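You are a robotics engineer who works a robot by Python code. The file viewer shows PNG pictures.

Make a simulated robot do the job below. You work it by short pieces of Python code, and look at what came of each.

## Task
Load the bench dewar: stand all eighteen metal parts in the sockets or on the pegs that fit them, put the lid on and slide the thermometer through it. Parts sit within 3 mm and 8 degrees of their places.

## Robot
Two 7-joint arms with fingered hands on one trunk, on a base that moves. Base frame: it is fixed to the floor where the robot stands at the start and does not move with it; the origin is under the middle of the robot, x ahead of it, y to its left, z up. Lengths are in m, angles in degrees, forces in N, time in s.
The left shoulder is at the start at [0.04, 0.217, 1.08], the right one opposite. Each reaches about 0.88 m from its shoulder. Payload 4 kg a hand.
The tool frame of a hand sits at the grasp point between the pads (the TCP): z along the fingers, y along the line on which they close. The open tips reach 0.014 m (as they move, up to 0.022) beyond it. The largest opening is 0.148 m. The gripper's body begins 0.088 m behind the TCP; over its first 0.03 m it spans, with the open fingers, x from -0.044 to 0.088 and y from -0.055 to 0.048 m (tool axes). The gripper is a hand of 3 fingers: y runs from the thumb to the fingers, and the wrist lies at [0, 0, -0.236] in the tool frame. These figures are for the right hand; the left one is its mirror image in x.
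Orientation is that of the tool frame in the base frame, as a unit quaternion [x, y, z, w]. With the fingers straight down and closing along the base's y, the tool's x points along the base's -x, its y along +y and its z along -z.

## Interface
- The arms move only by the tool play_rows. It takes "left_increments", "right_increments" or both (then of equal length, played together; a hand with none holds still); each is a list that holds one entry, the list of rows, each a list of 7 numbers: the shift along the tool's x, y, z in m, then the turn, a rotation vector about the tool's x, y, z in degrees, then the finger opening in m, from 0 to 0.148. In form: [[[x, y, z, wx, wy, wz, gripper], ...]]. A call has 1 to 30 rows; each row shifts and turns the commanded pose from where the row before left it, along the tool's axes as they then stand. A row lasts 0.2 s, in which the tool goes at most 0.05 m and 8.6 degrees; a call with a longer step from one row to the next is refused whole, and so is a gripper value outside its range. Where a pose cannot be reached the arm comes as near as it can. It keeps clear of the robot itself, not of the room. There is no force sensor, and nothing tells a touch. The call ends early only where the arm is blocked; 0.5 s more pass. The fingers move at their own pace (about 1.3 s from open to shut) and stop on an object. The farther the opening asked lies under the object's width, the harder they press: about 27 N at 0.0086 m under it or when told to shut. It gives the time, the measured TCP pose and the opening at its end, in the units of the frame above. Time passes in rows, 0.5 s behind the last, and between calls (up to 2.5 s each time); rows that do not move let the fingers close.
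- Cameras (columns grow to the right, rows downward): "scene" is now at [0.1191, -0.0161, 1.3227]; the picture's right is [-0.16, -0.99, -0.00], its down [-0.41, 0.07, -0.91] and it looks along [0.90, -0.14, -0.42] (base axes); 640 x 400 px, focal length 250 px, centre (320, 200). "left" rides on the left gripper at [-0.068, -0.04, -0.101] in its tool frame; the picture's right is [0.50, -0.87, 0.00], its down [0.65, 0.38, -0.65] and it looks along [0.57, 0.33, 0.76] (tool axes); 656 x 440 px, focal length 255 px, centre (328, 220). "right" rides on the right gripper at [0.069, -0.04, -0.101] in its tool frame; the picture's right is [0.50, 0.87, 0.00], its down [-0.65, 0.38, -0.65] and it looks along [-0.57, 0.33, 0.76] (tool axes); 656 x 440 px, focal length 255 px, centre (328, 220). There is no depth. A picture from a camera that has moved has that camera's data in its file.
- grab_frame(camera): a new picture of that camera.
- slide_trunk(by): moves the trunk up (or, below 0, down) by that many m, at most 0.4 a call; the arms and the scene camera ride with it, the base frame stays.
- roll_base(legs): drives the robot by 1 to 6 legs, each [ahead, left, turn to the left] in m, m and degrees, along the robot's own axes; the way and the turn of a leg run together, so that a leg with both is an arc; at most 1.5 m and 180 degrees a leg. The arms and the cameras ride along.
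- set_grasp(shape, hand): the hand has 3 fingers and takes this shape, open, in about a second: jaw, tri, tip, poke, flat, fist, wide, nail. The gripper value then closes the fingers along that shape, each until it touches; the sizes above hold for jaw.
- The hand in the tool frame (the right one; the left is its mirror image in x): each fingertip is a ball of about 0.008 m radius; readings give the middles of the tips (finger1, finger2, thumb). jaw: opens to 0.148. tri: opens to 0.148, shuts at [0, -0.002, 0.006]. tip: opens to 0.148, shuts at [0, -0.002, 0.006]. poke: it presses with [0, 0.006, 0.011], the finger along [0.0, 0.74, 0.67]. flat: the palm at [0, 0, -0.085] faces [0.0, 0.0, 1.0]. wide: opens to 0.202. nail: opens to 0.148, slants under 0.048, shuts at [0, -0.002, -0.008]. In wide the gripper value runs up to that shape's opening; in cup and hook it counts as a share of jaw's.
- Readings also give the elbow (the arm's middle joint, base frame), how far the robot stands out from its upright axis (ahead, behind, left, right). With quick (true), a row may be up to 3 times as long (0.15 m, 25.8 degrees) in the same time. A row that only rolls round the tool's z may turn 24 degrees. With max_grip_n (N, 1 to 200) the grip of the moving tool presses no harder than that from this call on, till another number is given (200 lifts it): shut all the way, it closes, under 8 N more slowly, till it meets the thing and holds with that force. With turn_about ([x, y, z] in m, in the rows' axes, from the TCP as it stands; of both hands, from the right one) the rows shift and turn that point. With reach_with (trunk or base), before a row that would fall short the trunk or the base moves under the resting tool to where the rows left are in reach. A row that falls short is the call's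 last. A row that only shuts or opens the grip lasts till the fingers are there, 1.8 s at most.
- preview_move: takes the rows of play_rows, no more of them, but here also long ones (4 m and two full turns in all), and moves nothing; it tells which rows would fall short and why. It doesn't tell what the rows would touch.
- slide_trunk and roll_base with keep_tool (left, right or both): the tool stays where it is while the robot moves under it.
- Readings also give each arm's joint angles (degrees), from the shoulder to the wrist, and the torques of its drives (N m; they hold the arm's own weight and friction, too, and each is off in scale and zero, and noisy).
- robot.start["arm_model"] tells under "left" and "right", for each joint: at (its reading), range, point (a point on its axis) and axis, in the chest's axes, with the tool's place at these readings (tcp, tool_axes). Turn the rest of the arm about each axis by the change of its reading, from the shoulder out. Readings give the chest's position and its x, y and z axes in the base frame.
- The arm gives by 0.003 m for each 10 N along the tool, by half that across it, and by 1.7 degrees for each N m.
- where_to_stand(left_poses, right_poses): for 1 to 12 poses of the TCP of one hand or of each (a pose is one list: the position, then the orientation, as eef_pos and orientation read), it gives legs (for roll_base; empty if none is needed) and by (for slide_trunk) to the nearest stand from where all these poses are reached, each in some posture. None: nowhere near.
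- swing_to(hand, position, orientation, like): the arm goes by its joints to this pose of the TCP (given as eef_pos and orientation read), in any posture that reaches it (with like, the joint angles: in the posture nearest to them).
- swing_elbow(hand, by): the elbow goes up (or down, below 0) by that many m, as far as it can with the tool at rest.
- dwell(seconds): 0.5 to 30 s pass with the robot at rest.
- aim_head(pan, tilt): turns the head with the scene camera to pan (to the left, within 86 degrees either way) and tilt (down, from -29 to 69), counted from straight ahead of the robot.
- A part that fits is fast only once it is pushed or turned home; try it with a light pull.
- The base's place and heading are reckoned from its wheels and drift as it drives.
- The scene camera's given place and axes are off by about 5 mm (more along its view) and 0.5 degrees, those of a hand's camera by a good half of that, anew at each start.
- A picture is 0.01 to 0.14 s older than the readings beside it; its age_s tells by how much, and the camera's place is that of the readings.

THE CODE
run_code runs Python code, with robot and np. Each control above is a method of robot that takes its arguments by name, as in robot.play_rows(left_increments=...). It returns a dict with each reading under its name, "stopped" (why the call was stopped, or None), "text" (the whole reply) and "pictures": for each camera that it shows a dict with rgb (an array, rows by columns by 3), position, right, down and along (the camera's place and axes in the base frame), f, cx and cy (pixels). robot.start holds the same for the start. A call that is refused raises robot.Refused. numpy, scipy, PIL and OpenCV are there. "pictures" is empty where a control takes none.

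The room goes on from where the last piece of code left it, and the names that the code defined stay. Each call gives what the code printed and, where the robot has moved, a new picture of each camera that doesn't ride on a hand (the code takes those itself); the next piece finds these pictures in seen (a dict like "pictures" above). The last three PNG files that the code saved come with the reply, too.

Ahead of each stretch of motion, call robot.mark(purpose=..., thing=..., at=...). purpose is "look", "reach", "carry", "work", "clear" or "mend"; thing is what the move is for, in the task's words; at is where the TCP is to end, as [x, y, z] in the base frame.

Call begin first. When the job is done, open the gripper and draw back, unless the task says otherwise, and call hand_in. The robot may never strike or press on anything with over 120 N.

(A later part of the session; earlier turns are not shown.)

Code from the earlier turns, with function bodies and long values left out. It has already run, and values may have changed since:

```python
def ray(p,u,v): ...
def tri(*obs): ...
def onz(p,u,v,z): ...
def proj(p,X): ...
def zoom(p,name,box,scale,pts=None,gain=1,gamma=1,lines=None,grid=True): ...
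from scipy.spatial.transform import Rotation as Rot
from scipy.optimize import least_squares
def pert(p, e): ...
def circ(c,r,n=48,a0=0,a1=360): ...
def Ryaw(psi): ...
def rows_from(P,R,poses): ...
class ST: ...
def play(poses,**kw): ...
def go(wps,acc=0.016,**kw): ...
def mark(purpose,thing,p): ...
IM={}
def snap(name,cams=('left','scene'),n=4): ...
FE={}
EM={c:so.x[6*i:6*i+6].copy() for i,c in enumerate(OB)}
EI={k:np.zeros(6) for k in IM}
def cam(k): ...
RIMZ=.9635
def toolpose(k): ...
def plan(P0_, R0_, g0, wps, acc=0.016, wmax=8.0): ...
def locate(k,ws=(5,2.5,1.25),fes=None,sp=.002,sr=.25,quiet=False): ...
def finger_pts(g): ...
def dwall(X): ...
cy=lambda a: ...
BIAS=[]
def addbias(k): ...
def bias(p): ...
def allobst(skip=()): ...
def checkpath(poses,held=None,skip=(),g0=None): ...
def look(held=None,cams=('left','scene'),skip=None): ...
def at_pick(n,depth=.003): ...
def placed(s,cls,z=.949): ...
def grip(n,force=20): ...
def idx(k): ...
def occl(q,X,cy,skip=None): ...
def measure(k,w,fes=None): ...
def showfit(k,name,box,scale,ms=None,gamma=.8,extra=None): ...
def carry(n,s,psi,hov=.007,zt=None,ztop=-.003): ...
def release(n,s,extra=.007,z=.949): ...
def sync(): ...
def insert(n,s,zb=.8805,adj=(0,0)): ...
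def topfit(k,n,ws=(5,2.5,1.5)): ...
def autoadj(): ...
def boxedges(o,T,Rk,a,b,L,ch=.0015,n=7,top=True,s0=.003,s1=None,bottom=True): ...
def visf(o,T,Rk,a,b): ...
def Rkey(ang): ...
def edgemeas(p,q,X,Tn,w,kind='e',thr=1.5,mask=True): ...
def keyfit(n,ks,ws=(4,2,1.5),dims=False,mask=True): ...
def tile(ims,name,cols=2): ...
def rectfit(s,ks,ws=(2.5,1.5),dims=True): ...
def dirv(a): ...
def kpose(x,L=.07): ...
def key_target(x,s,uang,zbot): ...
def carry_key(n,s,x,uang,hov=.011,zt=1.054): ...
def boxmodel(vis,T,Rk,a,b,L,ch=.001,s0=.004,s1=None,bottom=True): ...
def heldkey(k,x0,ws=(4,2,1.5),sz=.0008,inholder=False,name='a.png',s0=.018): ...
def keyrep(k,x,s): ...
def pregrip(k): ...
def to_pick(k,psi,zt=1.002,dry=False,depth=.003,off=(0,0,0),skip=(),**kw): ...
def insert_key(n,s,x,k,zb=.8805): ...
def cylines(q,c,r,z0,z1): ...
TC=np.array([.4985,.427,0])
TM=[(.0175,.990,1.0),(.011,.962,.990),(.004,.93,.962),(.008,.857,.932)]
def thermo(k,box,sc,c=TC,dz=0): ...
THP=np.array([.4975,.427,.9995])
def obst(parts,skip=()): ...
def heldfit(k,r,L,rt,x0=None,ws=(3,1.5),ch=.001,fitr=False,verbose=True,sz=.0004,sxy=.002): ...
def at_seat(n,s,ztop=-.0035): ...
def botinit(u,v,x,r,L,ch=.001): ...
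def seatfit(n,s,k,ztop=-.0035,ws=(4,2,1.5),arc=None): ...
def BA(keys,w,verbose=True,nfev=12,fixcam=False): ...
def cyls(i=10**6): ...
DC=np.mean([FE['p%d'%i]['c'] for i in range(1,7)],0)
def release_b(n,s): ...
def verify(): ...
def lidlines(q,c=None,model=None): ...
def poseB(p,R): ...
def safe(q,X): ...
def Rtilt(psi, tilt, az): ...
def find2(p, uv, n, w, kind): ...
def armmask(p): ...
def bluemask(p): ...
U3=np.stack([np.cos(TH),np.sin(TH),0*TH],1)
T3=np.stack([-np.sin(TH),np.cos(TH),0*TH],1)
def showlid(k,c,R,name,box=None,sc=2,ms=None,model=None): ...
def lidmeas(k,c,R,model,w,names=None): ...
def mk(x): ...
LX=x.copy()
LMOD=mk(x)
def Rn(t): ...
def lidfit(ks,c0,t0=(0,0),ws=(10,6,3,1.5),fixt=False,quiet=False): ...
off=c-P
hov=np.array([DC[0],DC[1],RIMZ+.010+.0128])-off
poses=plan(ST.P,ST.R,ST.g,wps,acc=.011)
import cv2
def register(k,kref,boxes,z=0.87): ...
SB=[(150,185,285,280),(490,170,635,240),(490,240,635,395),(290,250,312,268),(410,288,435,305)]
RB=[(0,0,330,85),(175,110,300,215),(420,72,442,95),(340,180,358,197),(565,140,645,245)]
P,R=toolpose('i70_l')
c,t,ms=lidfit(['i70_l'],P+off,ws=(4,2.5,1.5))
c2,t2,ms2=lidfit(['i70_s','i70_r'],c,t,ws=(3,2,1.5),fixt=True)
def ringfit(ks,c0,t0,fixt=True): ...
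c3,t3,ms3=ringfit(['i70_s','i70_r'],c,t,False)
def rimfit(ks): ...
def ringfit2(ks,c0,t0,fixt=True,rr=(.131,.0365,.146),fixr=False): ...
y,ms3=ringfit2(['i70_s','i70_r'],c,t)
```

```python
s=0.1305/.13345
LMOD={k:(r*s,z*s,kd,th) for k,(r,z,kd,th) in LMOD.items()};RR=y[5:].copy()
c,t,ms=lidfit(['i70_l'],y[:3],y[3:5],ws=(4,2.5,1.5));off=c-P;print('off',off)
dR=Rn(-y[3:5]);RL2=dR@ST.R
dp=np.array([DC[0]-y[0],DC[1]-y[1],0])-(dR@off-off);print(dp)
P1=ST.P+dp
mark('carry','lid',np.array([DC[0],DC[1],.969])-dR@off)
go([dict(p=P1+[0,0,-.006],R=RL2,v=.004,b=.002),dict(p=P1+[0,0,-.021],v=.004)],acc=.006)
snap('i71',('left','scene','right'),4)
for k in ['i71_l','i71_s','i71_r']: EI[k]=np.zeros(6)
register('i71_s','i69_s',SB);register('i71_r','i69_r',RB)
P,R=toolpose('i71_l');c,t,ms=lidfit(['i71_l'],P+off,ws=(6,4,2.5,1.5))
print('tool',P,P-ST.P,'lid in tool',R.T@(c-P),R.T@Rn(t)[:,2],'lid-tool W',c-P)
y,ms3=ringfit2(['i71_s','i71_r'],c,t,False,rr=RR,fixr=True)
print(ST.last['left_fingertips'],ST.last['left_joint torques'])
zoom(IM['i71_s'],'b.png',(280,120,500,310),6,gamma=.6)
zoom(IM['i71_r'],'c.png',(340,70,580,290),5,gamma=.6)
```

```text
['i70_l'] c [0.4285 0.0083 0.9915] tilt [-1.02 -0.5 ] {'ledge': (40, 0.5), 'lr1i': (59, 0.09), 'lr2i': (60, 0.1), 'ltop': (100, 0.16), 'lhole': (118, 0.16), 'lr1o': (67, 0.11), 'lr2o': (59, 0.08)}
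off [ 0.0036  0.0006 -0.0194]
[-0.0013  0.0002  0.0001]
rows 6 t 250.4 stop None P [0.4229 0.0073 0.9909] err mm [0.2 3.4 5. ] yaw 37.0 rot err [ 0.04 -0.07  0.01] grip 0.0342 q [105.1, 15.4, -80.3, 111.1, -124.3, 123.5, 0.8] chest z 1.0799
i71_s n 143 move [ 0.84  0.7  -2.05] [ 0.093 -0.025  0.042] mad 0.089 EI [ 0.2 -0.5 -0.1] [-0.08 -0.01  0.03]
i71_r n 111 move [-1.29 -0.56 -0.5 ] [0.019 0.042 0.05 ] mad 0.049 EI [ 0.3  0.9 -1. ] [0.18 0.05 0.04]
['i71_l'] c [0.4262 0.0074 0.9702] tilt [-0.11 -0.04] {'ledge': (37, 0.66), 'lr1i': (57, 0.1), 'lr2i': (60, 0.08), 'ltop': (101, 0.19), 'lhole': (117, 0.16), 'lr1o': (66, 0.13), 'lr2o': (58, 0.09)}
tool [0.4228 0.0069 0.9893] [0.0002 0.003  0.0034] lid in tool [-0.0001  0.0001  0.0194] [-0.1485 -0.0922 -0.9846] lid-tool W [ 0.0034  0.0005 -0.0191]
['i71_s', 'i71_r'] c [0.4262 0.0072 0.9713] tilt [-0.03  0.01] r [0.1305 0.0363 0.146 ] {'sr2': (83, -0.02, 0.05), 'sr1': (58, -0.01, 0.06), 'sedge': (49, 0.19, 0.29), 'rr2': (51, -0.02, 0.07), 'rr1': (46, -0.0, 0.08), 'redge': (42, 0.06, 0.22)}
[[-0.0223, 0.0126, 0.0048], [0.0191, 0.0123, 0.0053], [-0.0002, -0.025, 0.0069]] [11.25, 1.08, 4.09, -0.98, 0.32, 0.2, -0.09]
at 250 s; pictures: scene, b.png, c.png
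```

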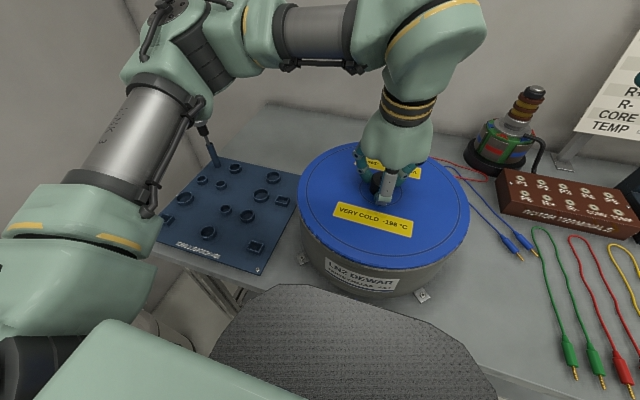

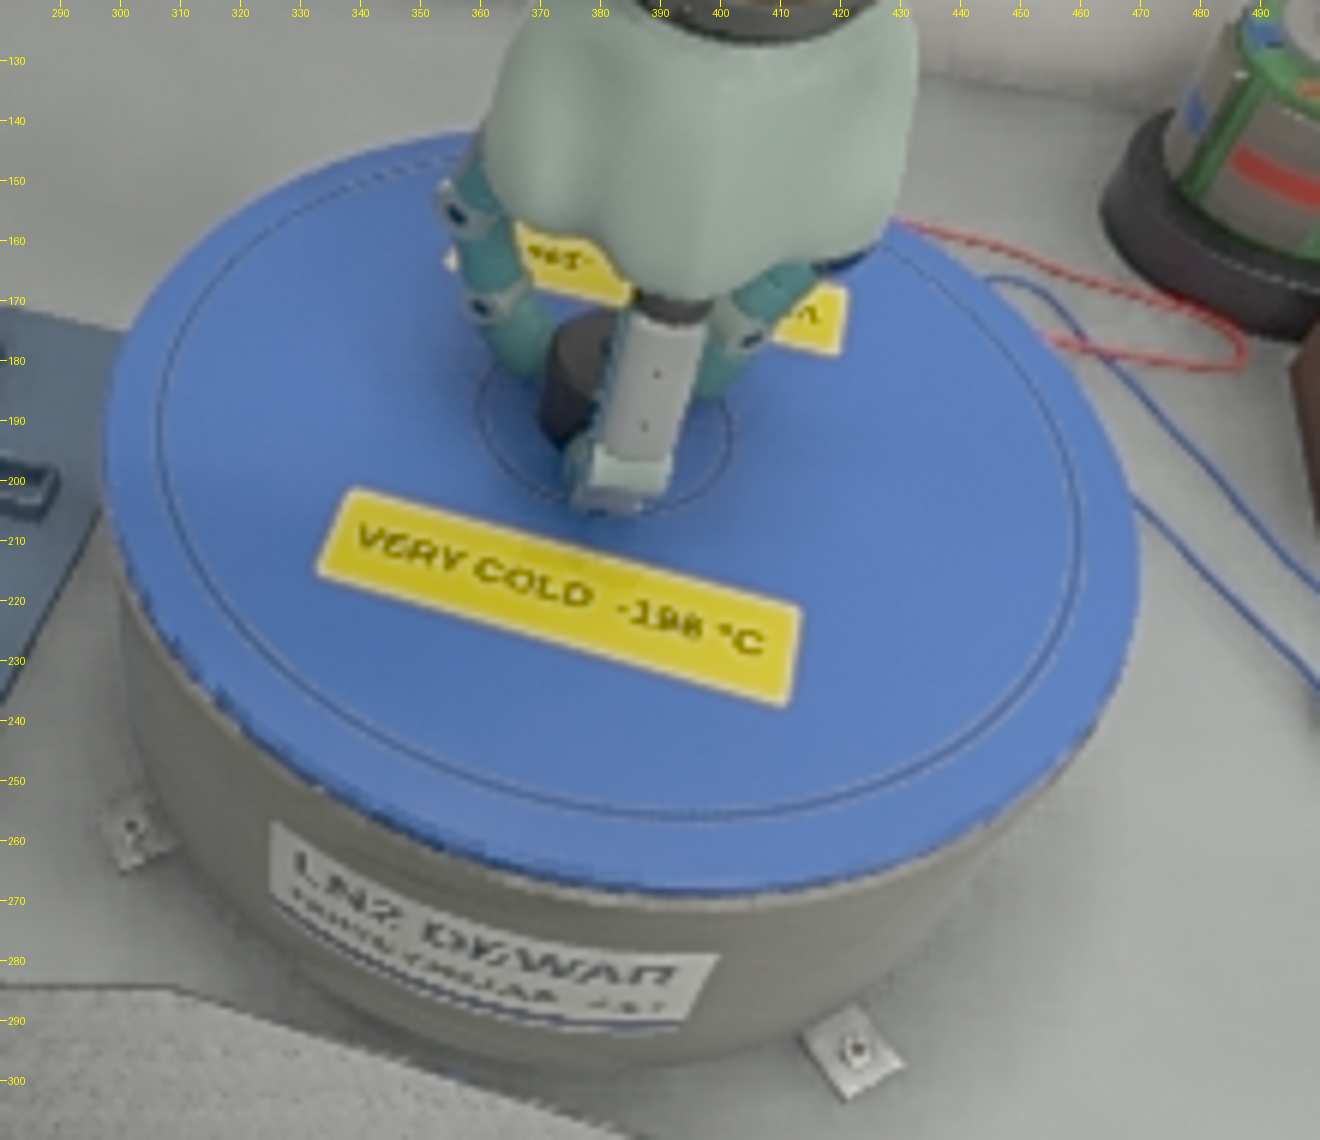

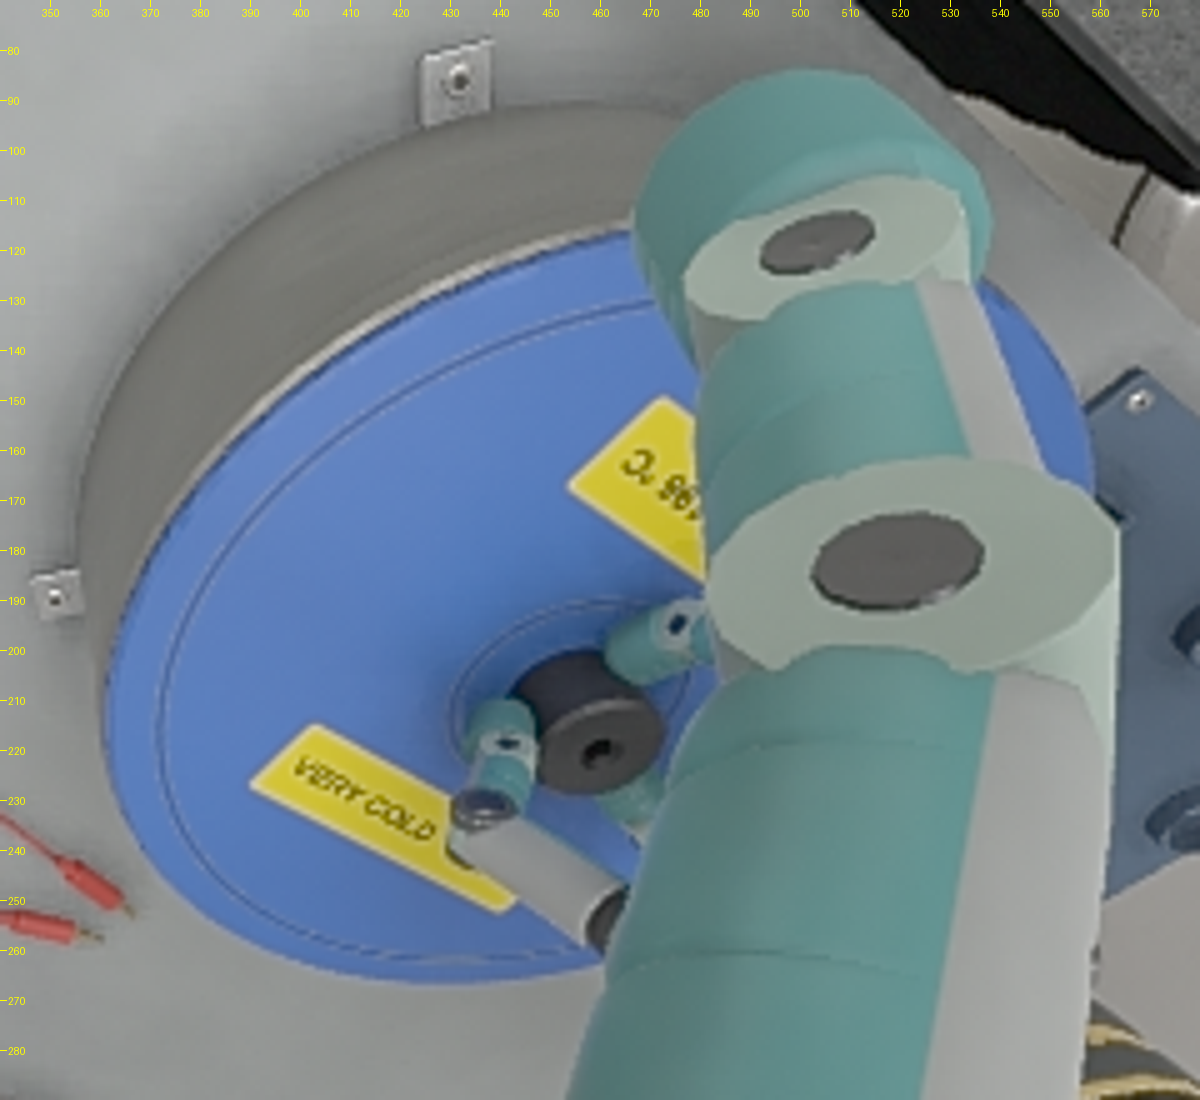

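```python
mark('work','lid',P+[0,0,-.002])
go([dict(p=ST.P+[0,0,-.006],v=.003)],acc=.006)
snap('i72',('left','scene','right'),4)
for k in ['i72_l','i72_s','i72_r']: EI[k]=np.zeros(6)
register('i72_s','i69_s',SB);register('i72_r','i69_r',RB)
P,R=toolpose('i72_l');c,t,ms=lidfit(['i72_l'],P+off,ws=(6,4,2.5,1.5))
print('tool',P,P-ST.P,'lid in tool',R.T@(c-P),R.T@Rn(t)[:,2],'lid-tool W',c-P)
y,ms3=ringfit2(['i72_s','i72_r'],c,t,False,rr=RR,fixr=True)
print(ST.last['left_fingertips'],ST.last['left_joint torques'])
print(THP,TC,TM)
ims=[thermo(k,(180,100,230,175),10) for k in ['i72_s','i64_s']]
tile(ims,'a.png')
zoom(IM['i72_s'],'b.png',(290,200,480,310),7,gamma=.6)
```

```text
rows 2 t 251.5 stop None P [0.4219 0.0064 0.9897] err mm [-0.8  2.4  9.8] yaw 36.9 rot err [-0.08 -0.29 -0.12] grip 0.0348 q [104.9, 15.6, -80.3, 111.2, -124.5, 123.2, 0.9] chest z 1.0805
i72_s n 143 move [ 0.67  1.42 -2.9 ] [ 0.14  -0.024  0.031] mad 0.112 EI [ 0.5 -0.7  0.2] [-0.1  -0.02  0.03]
i72_r n 111 move [-1.14 -1.12 -0.73] [-0.035  0.046  0.045] mad 0.049 EI [ 0.9  0.9 -0.3] [ 0.1  -0.01  0.09]
['i72_l'] c [0.4263 0.0073 0.9713] tilt [-0.07 -0.03] {'ledge': (37, 0.54), 'lr1i': (60, 0.11), 'lr2i': (60, 0.07), 'ltop': (107, 0.19), 'lhole': (118, 0.21), 'lr1o': (65, 0.08), 'lr2o': (59, 0.1)}
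tool [0.4229 0.0071 0.9898] [0.0002 0.0031 0.0098] lid in tool [-0.0001 -0.      0.0187] [-0.1503 -0.0967 -0.9839] lid-tool W [ 0.0034  0.0003 -0.0184]
['i72_s', 'i72_r'] c [0.4263 0.007  0.9713] tilt [ 0.05 -0.01] r [0.1305 0.0363 0.146 ] {'sr2': (83, 0.0, 0.04), 'sr1': (60, 0.03, 0.08), 'sedge': (50, 0.18, 0.23), 'rr2': (49, -0.02, 0.05), 'rr1': (45, 0.02, 0.07), 'redge': (42, -0.01, 0.17)}
[[-0.0214, 0.0119, 0.0051], [0.0191, 0.0123, 0.0053], [-0.0002, -0.025, 0.0069]] [7.86, 0.78, 1.74, -0.27, 0.45, 0.18, -0.1]
[0.4975 0.427  0.9995] [0.4985 0.427  0.    ] [(0.0175, 0.99, 1.0), (0.011, 0.962, 0.99), (0.004, 0.93, 0.962), (0.008, 0.857, 0.932)]
at 251 s; pictures: scene, a.png, b.png
```

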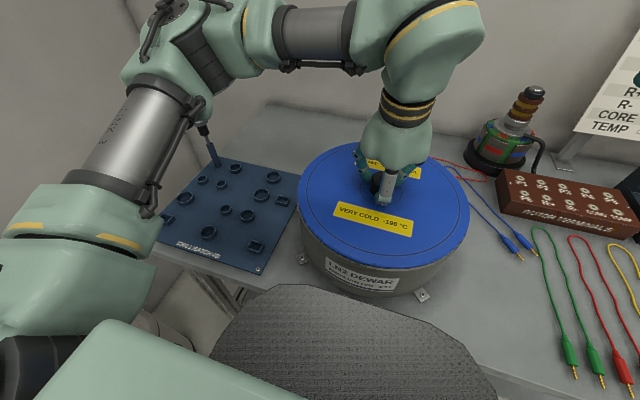

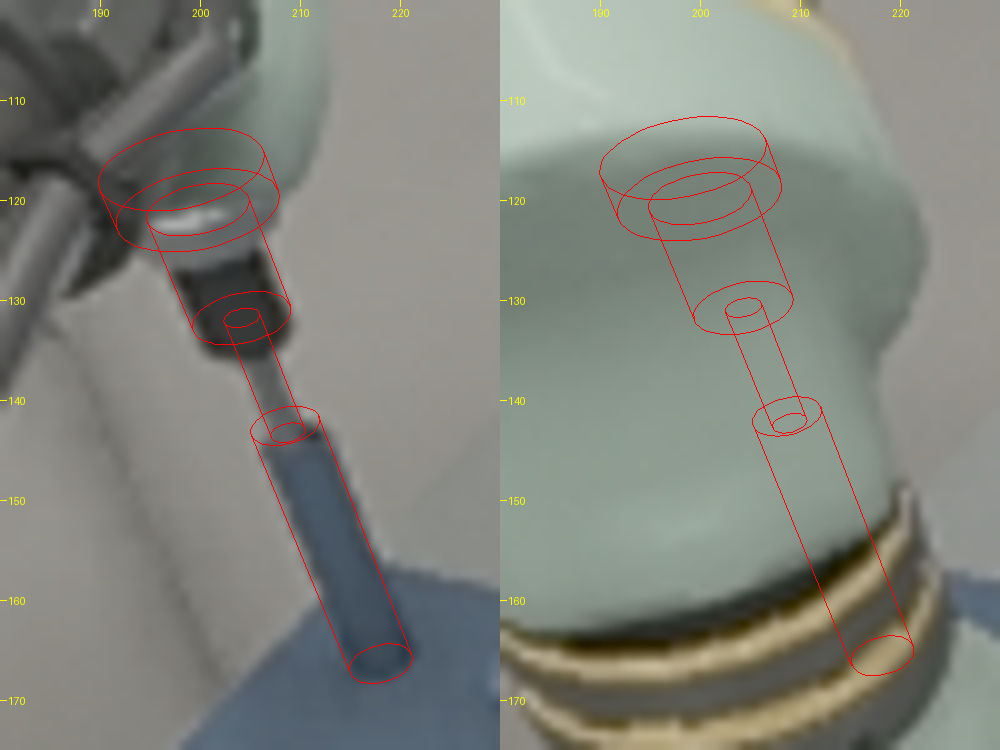

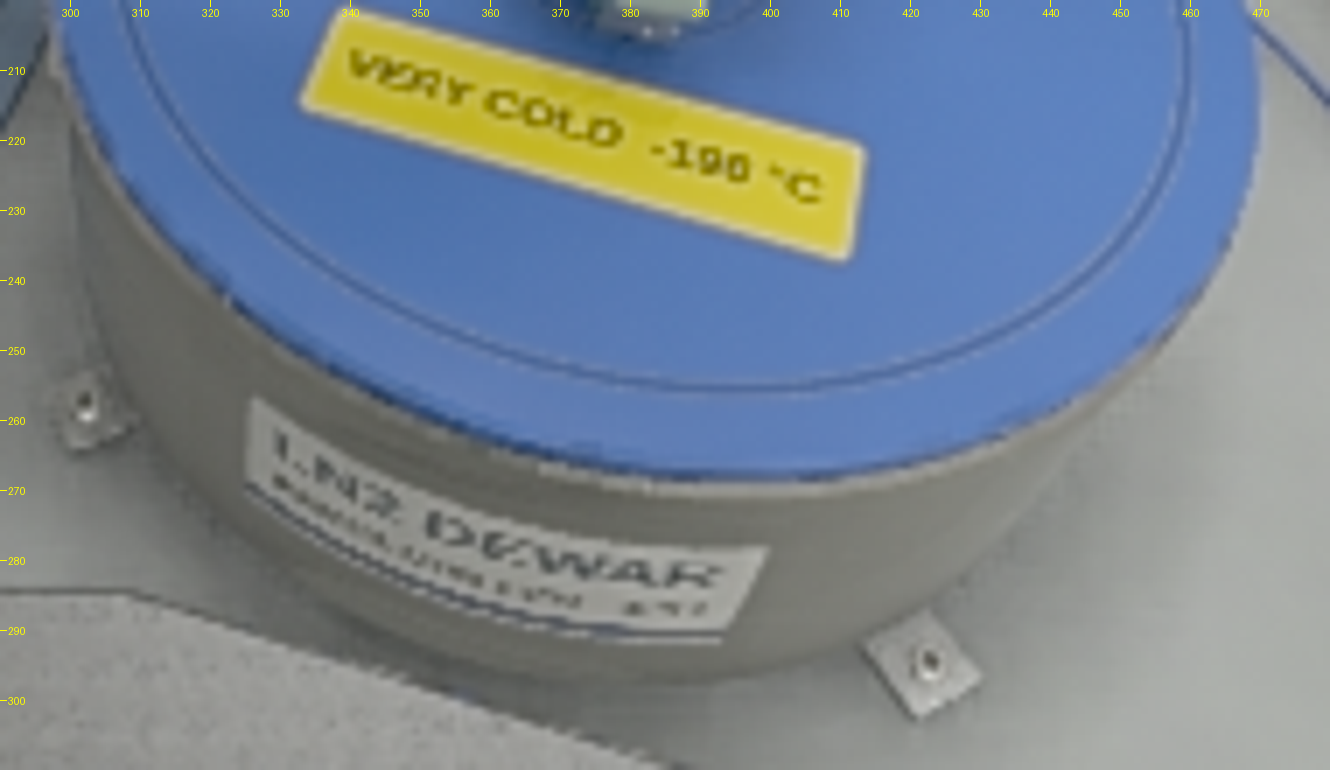

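```python
LIDC=np.array([0.4262,0.0072,0.9713]);HOLE=LIDC+[0,0,LMOD['hole'][1]];print(HOLE)
# lower edge of the flange, seen in the hover picture
c70=np.array([0.4279,0.0073,0.990]);R70=Rn(np.radians([-1.02,-.5]))
ims=[]
for k,box in (('i70_s',(330,235,440,280)),('i70_r',(360,115,470,160))):
    q=cam(k);L=[(proj(q,c70+circ([0,0,z],.148,200)@R70.T),col) for z,col in((-.008,'red'),)]
    ims.append(zoom(IM[k],None,box,11,gamma=.6,lines=L))
tile(ims,'a.png',1)
TM=[(0.018,0.987,0.9995),(0.011,0.957,0.987),(0.004,0.857,0.957),(0.008,0.857,0.930)]
ims=[thermo(k,(180,100,230,175),10,c=THP) for k in ['i67_s','i72_s']]
tile(ims,'b.png')
F=finger_pts(0.022);print(F[:len(F)//3].round(4))
for zt in (0.968,0.970,0.972,0.974):
    X=np.array([THP[0],THP[1],zt+.005])+F[:,:3]@Ryaw(37).T
    rr=np.hypot(X[:,0]-THP[0],X[:,1]-THP[1]);d=np.hypot(np.maximum(rr-.018,0),np.maximum(np.maximum(.987-X[:,2],X[:,2]-.9995),0))-F[:,3]
    print(zt,'clearance to dial',d.min().round(4))
print(bias(np.array([THP[0],THP[1],.97])),[(b[0].round(3),b[1].round(4)) for b in BIAS if b[0][1]>.36])
```

```text
[0.4262 0.0072 0.9988]
[[-0.0165  0.0095  0.0062  0.0085]
 [-0.0186  0.0107  0.0039  0.0086]
 [-0.0207  0.0119  0.0016  0.0086]
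 [-0.0228  0.0132 -0.0007  0.0087]
 [-0.0249  0.0144 -0.0031  0.0088]
 [-0.027   0.0156 -0.0054  0.0089]
 [-0.0291  0.0168 -0.0077  0.0089]
 [-0.0312  0.018  -0.01    0.009 ]
 [-0.0312  0.018  -0.01    0.009 ]
 [-0.033   0.0191 -0.0144  0.0092]
 [-0.0348  0.0201 -0.0189  0.0094]
 [-0.0366  0.0212 -0.0233  0.0096]
 [-0.0384  0.0222 -0.0277  0.0099]
 [-0.0403  0.0232 -0.0321  0.0101]
 [-0.0421  0.0243 -0.0366  0.0103]
 [-0.0439  0.0253 -0.041   0.0105]
 [-0.0439  0.0253 -0.041   0.0105]
 [-0.0418  0.0242 -0.0477  0.0107]
 [-0.0398  0.023  -0.0544  0.0109]
 [-0.0378  0.0218 -0.0611  0.0111]
 [-0.0358  0.0207 -0.0679  0.0114]
 [-0.0338  0.0195 -0.0746  0.0116]
 [-0.0317  0.0183 -0.0813  0.0118]
 [-0.0297  0.0172 -0.088   0.012 ]
 [ 0.0165  0.0095  0.0062  0.0085]
 [ 0.0186  0.0107  0.0039  0.0086]
 [ 0.0207  0.0119  0.0016  0.0086]
 [ 0.0228  0.0132 -0.0007  0.0087]
 [ 0.0249  0.0144 -0.0031  0.0088]
 [ 0.027   0.0156 -0.0054  0.0089]
 [ 0.0291  0.0168 -0.0077  0.0089]]
0.968 clearance to dial 0.0021
0.97 clearance to dial 0.0011
0.972 clearance to dial 0.0002
0.974 clearance to dial -0.0008
[0.0002 0.0033 0.0025] [(array([0.371, 0.426, 0.922]), array([0.0006, 0.0035, 0.0021])), (array([0.434, 0.371, 0.922]), array([-0.0012,  0.0029,  0.0013])), (array([0.307, 0.425, 0.922]), array([-0.0014,  0.0024,  0.0022])), (array([0.308, 0.424, 0.922]), array([-0.0009,  0.0017,  0.0016])), (array([0.499, 0.37 , 0.922]), array([-0.0007,  0.0042,  0.0028])), (array([0.435, 0.424, 0.922]), array([0.0012, 0.0013, 0.0022])), (array([0.373, 0.381, 0.892]), array([0.0011, 0.0043, 0.0045])), (array([0.317, 0.368, 0.89 ]), array([0.0009, 0.0042, 0.0024]))]
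at 251 s; pictures: a.png, b.png
```

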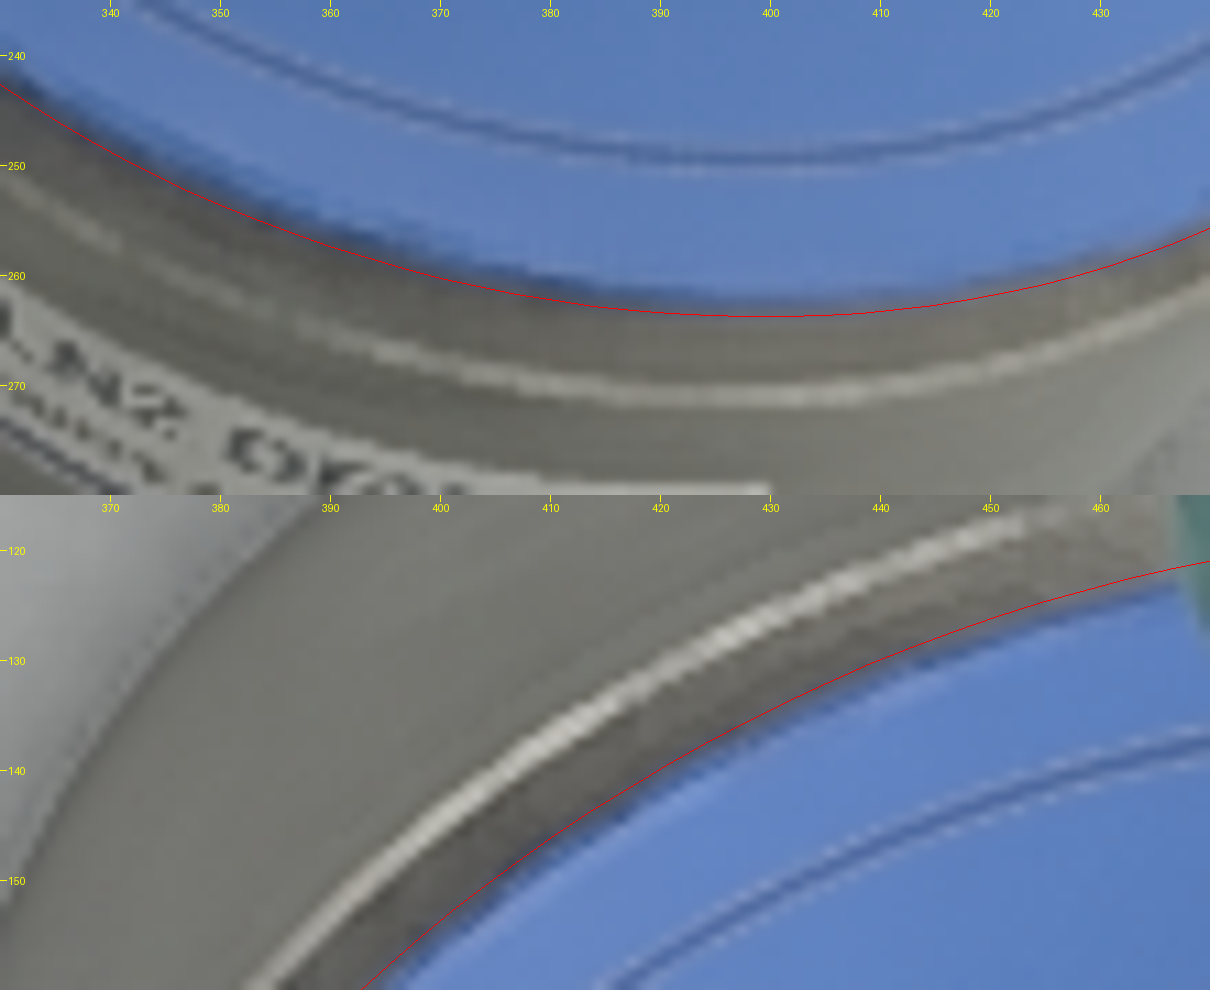

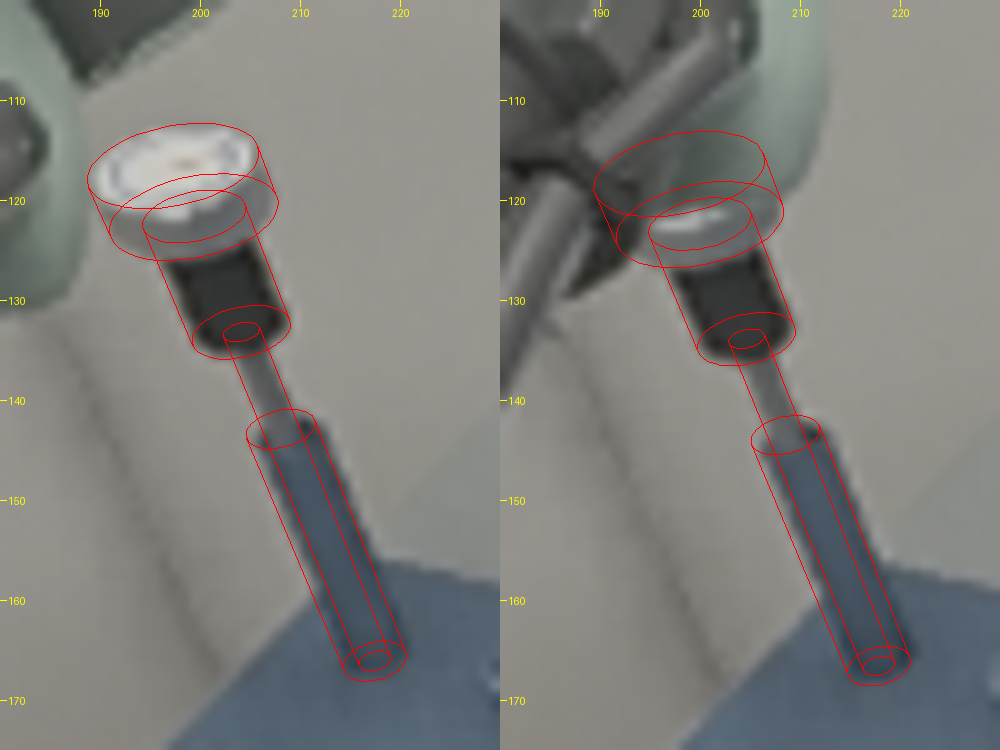

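```python
P0=ST.P.copy();R0=ST.R.copy()
RT=Ryaw(37);bT=bias(np.array([THP[0],THP[1],.97]))
tT=np.array([THP[0],THP[1],0.9745]);PT=tT-bT
pre=[(P0+[0,0,.006],R0,0.027),(P0+[0,0,.0068],R0,0.047)]
wps=[dict(p=P0+[0,0,.038],v=.02,b=.004),dict(p=P0+[0.001,.006,.066],v=.03,b=.022),dict(p=[PT[0]-.002,PT[1]-.008,1.048],R=RT,g=0.056,gat=.1,b=.03),dict(p=PT+[0,0,.038],v=.025,b=.006),dict(p=PT,v=.014)]
poses=plan(pre[-1][0],R0,0.047,wps);print(len(poses))
def dcyl2(X,c,r,z0,z1):
    rr=np.hypot(X[:,0]-c[0],X[:,1]-c[1]);return np.hypot(np.maximum(rr-r,0),np.maximum(np.maximum(z0-X[:,2],X[:,2]-z1),0))
def chk(poses,P,R,b):
    Pf=P.copy();out=[]
    for i,(p,Rr,g) in enumerate(poses+[poses[-1]]*2):
        d=[9,9,9]
        for t in (.25,.5,.75,1):
            Pf+=(P+(p-P)*t-Pf)*.28;F=finger_pts(g);X=Pf+b+F[:,:3]@Rr.T
            d=np.minimum(d,[(dcyl2(X,LIDC,.0195,.97,.999)-F[:,3]).min(),(dcyl2(X,LIDC,.147,.9,.9713)-F[:,3]).min(),(dcyl2(X,THP,.018,.987,1.0)-F[:,3]).min()])
        out.append((i,p.round(4).tolist(),g,(d*1e3).round(1).tolist()));P=p
    return out
for o in chk(poses,pre[-1][0],R0,np.array([.0002,.0031,.003])): print(o)
r=robot.preview_move(left_increments=[rows_from(ST.P,ST.R,pre+poses)]);print(r['text'])
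```

```text
18
(0, [0.4227, 0.004, 0.9984], 0.047, [2.1, -0.8, 345.7])
(1, [0.4227, 0.0042, 1.018], 0.047, [2.1, 7.5, 346.6])
(2, [0.4242, 0.0127, 1.0424], 0.047, [5.8, 23.7, 347.3])
(3, [0.43, 0.0457, 1.0461], 0.047, [19.7, 44.5, 329.9])
(4, [0.4372, 0.0862, 1.0463], 0.056, [33.4, 54.1, 295.7])
(5, [0.4443, 0.1268, 1.0465], 0.056, [46.2, 57.8, 258.4])
(6, [0.4515, 0.1674, 1.0467], 0.056, [73.4, 59.4, 219.5])
(7, [0.4586, 0.208, 1.0469], 0.056, [108.5, 60.4, 180.4])
(8, [0.4658, 0.2486, 1.0472], 0.056, [146.5, 68.0, 142.0])
(9, [0.473, 0.2892, 1.0474], 0.056, [185.6, 87.4, 105.6])
(10, [0.4801, 0.3298, 1.0476], 0.056, [223.9, 117.5, 73.3])
(11, [0.4873, 0.3704, 1.0478], 0.056, [262.1, 152.6, 44.5])
(12, [0.4932, 0.4035, 1.0472], 0.056, [300.5, 189.4, 35.8])
(13, [0.4962, 0.4193, 1.0305], 0.056, [333.4, 221.7, 26.7])
(14, [0.4972, 0.4233, 1.01], 0.056, [351.7, 239.0, 13.6])
(15, [0.4973, 0.4237, 0.9963], 0.056, [357.8, 240.3, 7.9])
(16, [0.4973, 0.4237, 0.9826], 0.056, [358.2, 237.4, 8.1])
(17, [0.4973, 0.4237, 0.972], 0.056, [357.5, 234.8, 9.1])
(18, [0.4973, 0.4237, 0.972], 0.056, [357.3, 233.8, 13.3])
(19, [0.4973, 0.4237, 0.972], 0.056, [357.3, 233.6, 14.8])
every row is in reach
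left fingertips at the last pose, as now bent (base frame): [[1.175, -0.116, 0.969], [1.134, -0.121, 0.969], [1.158, -0.155, 0.968]]
at 251 s; pictures: scene
```

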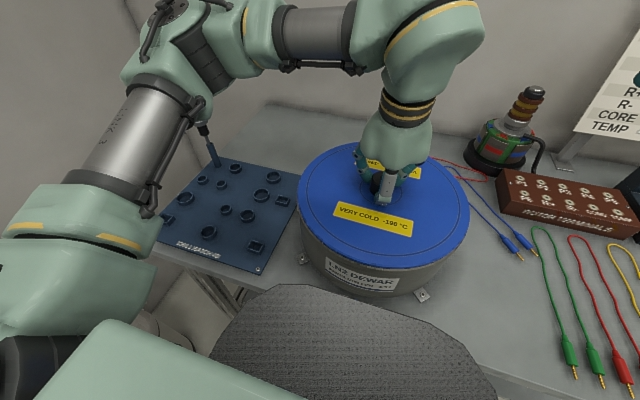

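```python
pre=[(P0+[0,0,.006],R0,0.027),(P0+[0,0,.0072],R0,0.050)]
poses=plan(pre[-1][0],R0,0.050,wps)
mark('clear','lid',P0+[0,.003,.011])
play(pre)
mark('reach','thermometer',tT)
play(poses)
snap('i73',('left','scene','right'),4)
for k in ['i73_l','i73_s','i73_r']: EI[k]=np.zeros(6)
register('i73_s','i69_s',SB[1:]);register('i73_r','i69_r',RB)
y,ms3=ringfit2(['i73_s','i73_r'],LIDC,(0,0),False,rr=RR,fixr=True)
try: IM['i73_l']['ms']=locate('i73_l',fes=[f for f in FE if f[0]=='h'])
except Exception as e: print(e)
P,R=toolpose('i73_l');print('tool',P,P-ST.P,np.degrees(Rot.from_matrix(R@ST.R.T).as_rotvec()))
thermo('i73_l',(0,0,656,440),2,c=THP).save('a.png')
thermo('i73_s',(160,80,250,180),10,c=THP).save('b.png')
```

```text
rows 2 t 252.5 stop None P [0.4232 0.008  0.9886] err mm [0.5 4.1 1.5] yaw 37.0 rot err [0.23 0.05 0.03] grip 0.0434 q [105.1, 15.6, -80.5, 111.0, -124.2, 123.3, 0.6] chest z 1.081
rows 18 t 257.7 stop None P [0.4983 0.4262 0.972 ] err mm [1.1 2.5 0. ] yaw 36.8 rot err [ 0.16 -0.03 -0.22] grip 0.0556 q [114.9, 60.2, -103.6, 85.6, -121.2, 122.7, -70.7] chest z 1.0803
i73_s n 107 move [-1.1   0.63 -0.93] [ 0.061  0.055 -0.025] mad 0.042 EI [ 0.5 -0.6  0.4] [-0.09 -0.01  0.02]
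i73_r n 111 move [ 0.87  0.25 -0.04] [ 0.01  -0.031 -0.017] mad 0.035 EI [ 0.3  0.4 -0.1] [ 0.09  0.1  -0.  ]
['i73_s', 'i73_r'] c [0.4261 0.007  0.9716] tilt [0.1  0.02] r [0.1305 0.0363 0.146 ] {'sr2': (85, 0.04, 0.07), 'sr1': (91, -0.0, 0.07), 'sedge': (71, 0.24, 0.27), 'rr2': (51, 0.01, 0.07), 'rr1': (96, -0.01, 0.07), 'redge': (42, -0.04, 0.14)}
i73_l EI [-2.   1.7  1.6] [ 0.25  0.53 -0.11] n 4 102 mad 0.18
tool [0.4963 0.4271 0.9726] [-0.001   0.0034  0.0007] [-0.0222 -0.4011  0.232 ]
at 258 s; pictures: scene, a.png, b.png
```

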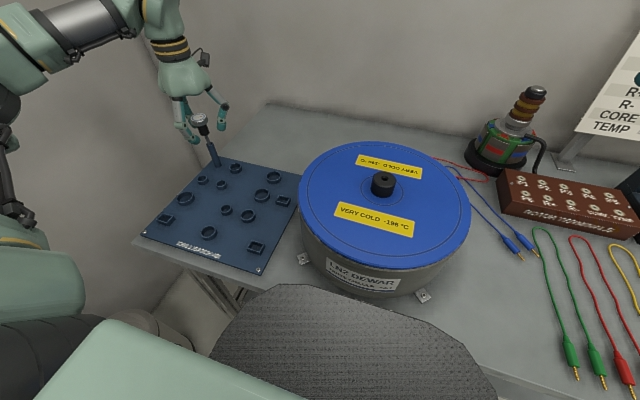

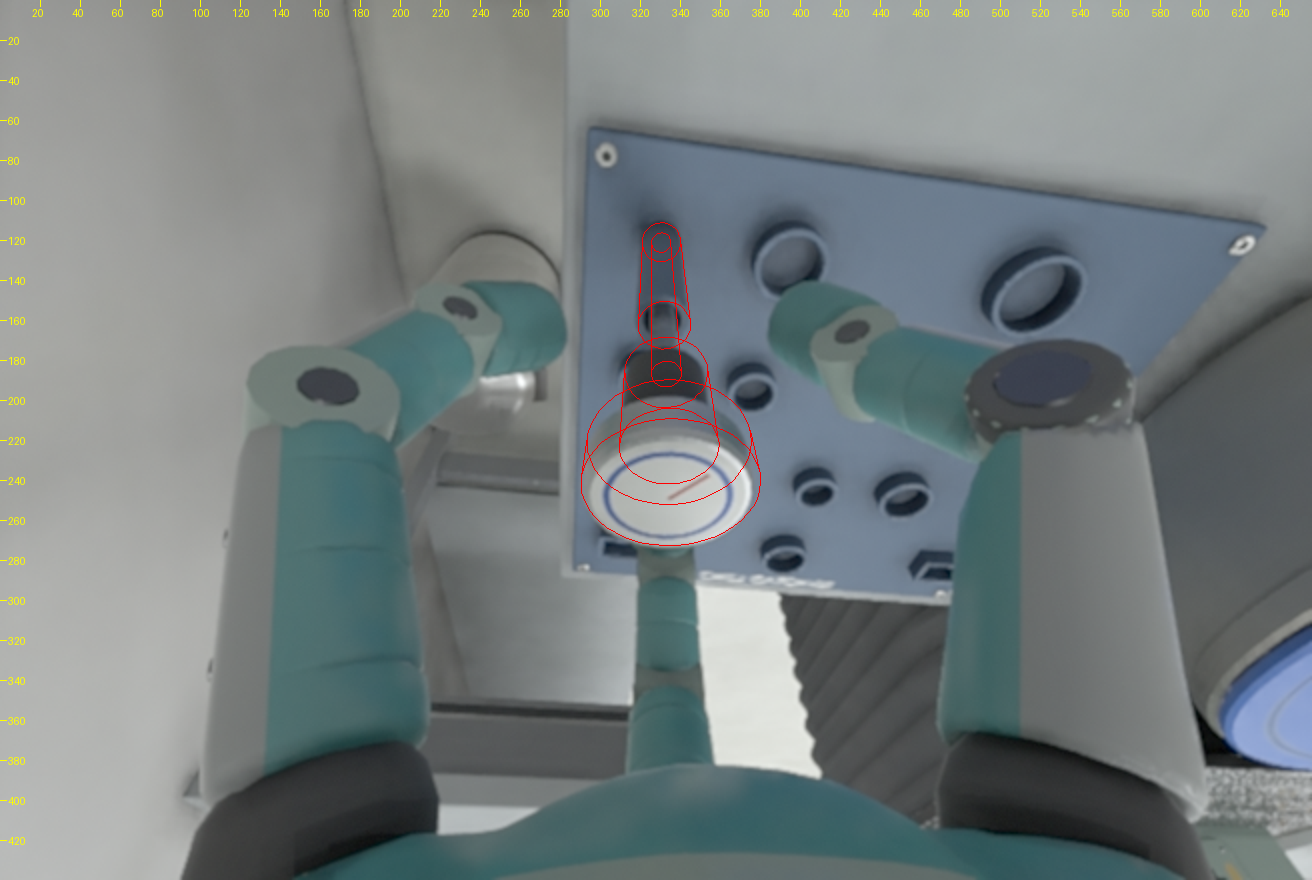

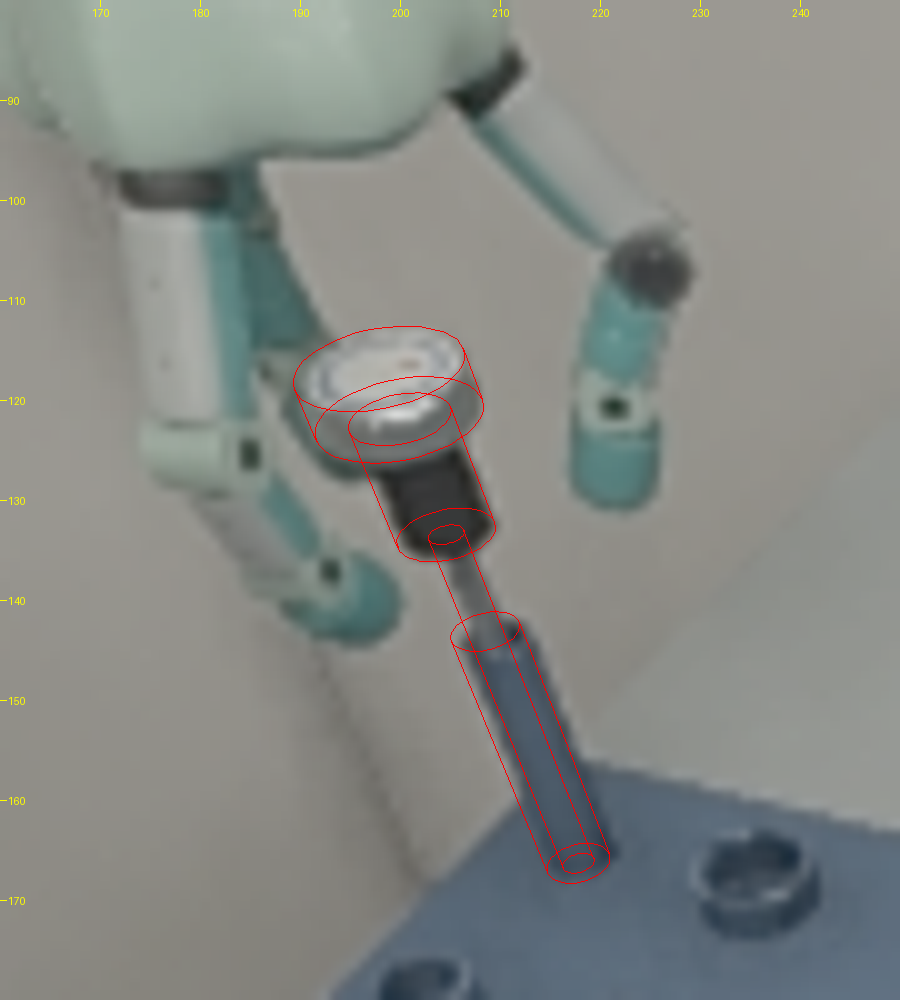

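```python
zoom(IM['i73_l'],'a.png',(280,100,390,280),7,gamma=.5)
ql=cam('i73_l');qs=cam('i73_s')
# ring on the dial
y=np.array([0.4965,0.4275,1.001,.0125])
for w in (3,2,1.25):
    ms=[]
    for k in ['i73_l','i73_s','i67_s']:
        q=cam(k);X=y[:3]+U3*y[3];uv=proj(q,X);d=proj(q,X+T3*1e-4)-uv;d/=np.linalg.norm(d,axis=1)[:,None];n=np.stack([d[:,1],-d[:,0]],1)
        o,s=find2(IM[k],uv,n,w if k[-1]=='l' else 1,'d');ok=s>(4 if k[-1]=='l' else 6);ms.append((q,U3[ok],(uv+n*o[:,None])[ok],n[ok],1 if k[-1]=='l' else .5))
    def g(y):
        d=np.concatenate([((proj(q,y[:3]+u*y[3])-uv)*n).sum(1)*wt for q,u,uv,n,wt in ms])/.3;return np.sign(d)*np.sqrt(np.log1p(d*d))
    y=least_squares(g,y,x_scale=1e-3).x
print(y,[len(m[1]) for m in ms]);DR=y.copy()
print(tri((ql,*proj(ql,y[:3])),(qs,198.3,116.7)))
print('tube top',tri((ql,331.3,161.5),(qs,209.2,143.2)),'tube foot',onz(ql,330.3,110.5,.857))
```

```text
[0.4986 0.4278 1.0032 0.0118] [120, 83, 89]
(array([0.4968, 0.4265, 1.0005]), [0.0011211568549237632, 0.001121156854923755])
tube top (array([0.4985, 0.4271, 0.9291]), [0.0007303969655357097, 0.0007303969655356767]) tube foot [0.5061 0.4284 0.857 ]
at 258 s; pictures: a.png
```

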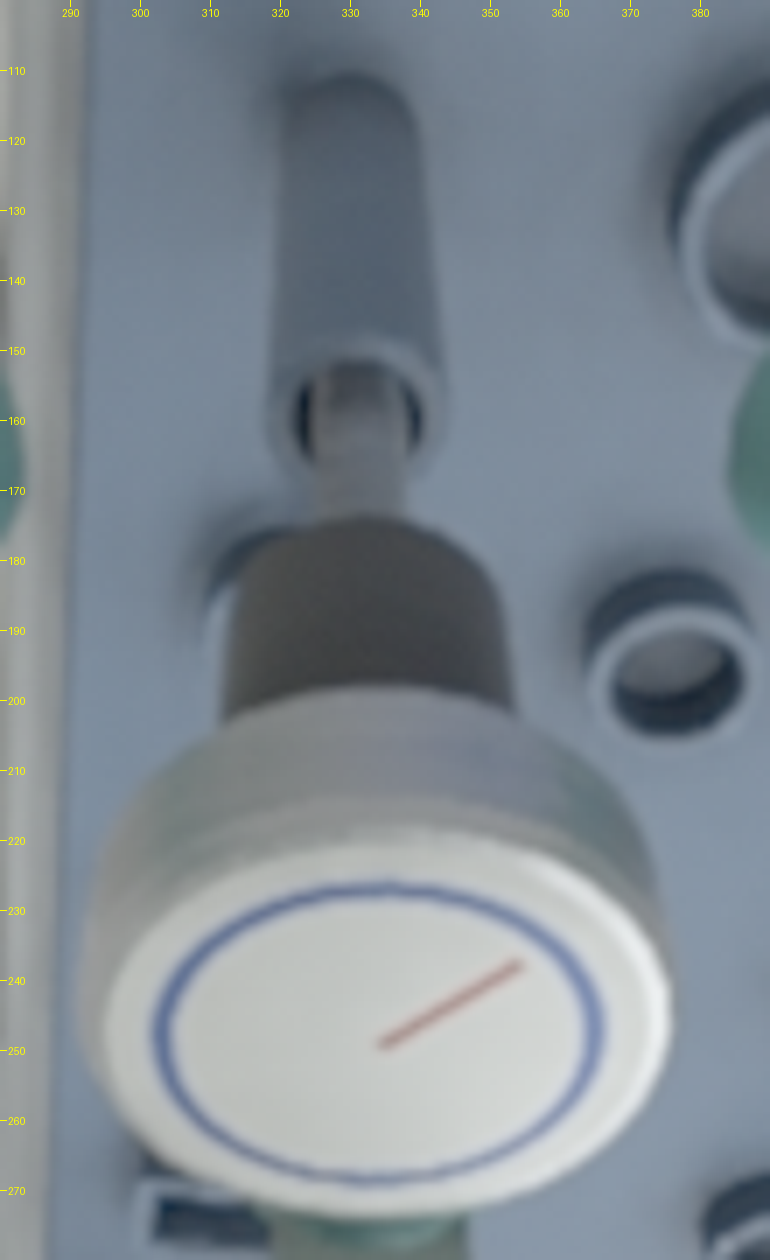

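```python
AX=np.array([0.4984,0.4274])
def rayr(q,u,v,ax=AX):
    o,d=ray(q,u,v);s=((ax-o[:2])@d[:2])/(d[:2]@d[:2]);X=o+d*s;return np.cross(d[:2]/np.linalg.norm(d[:2]),X[:2]-ax),X[2]
def rayz(q,u,v,r,ax=AX):
    o,d=ray(q,u,v);a=d[:2]@d[:2];b=2*(o[:2]-ax)@d[:2];c=(o[:2]-ax)@(o[:2]-ax)-r*r;s=(-b-np.sqrt(b*b-4*a*c))/(2*a);return (o+d*s)[2]
for nm,a,b_,v in [('grip',311.8,353.3,198),('dial',291.5,376,238),('stem',324.8,338,168),('tube',319.5,341,135)]:
    print(nm,np.round(rayr(ql,a,v),4),np.round(rayr(ql,b_,v),4))
print('grip bottom',rayz(ql,332,173.5,.010),'dial bottom',rayz(ql,333,198,.0168))
TM=[(0.0168,0.9905,1.003),(0.010,0.960,0.9905),(0.0038,0.86,0.960),(0.0075,0.857,0.930)]
thermo('i73_l',(280,100,390,280),5,c=np.array([*AX,0])).save('a.png')
thermo('i73_s',(180,100,230,175),12,c=np.array([*AX,0])).save('b.png')
```

```text
grip [-0.0105  0.9698] [0.0098 0.9708]
dial [-0.0173  1.    ] [0.0164 1.0012]
stem [-0.0042  0.938 ] [0.0035 0.9385]
tube [-0.0083  0.8898] [0.0074 0.891 ]
grip bottom 0.9617479948346179 dial bottom 0.9920803806810655
at 258 s; pictures: a.png, b.png
```

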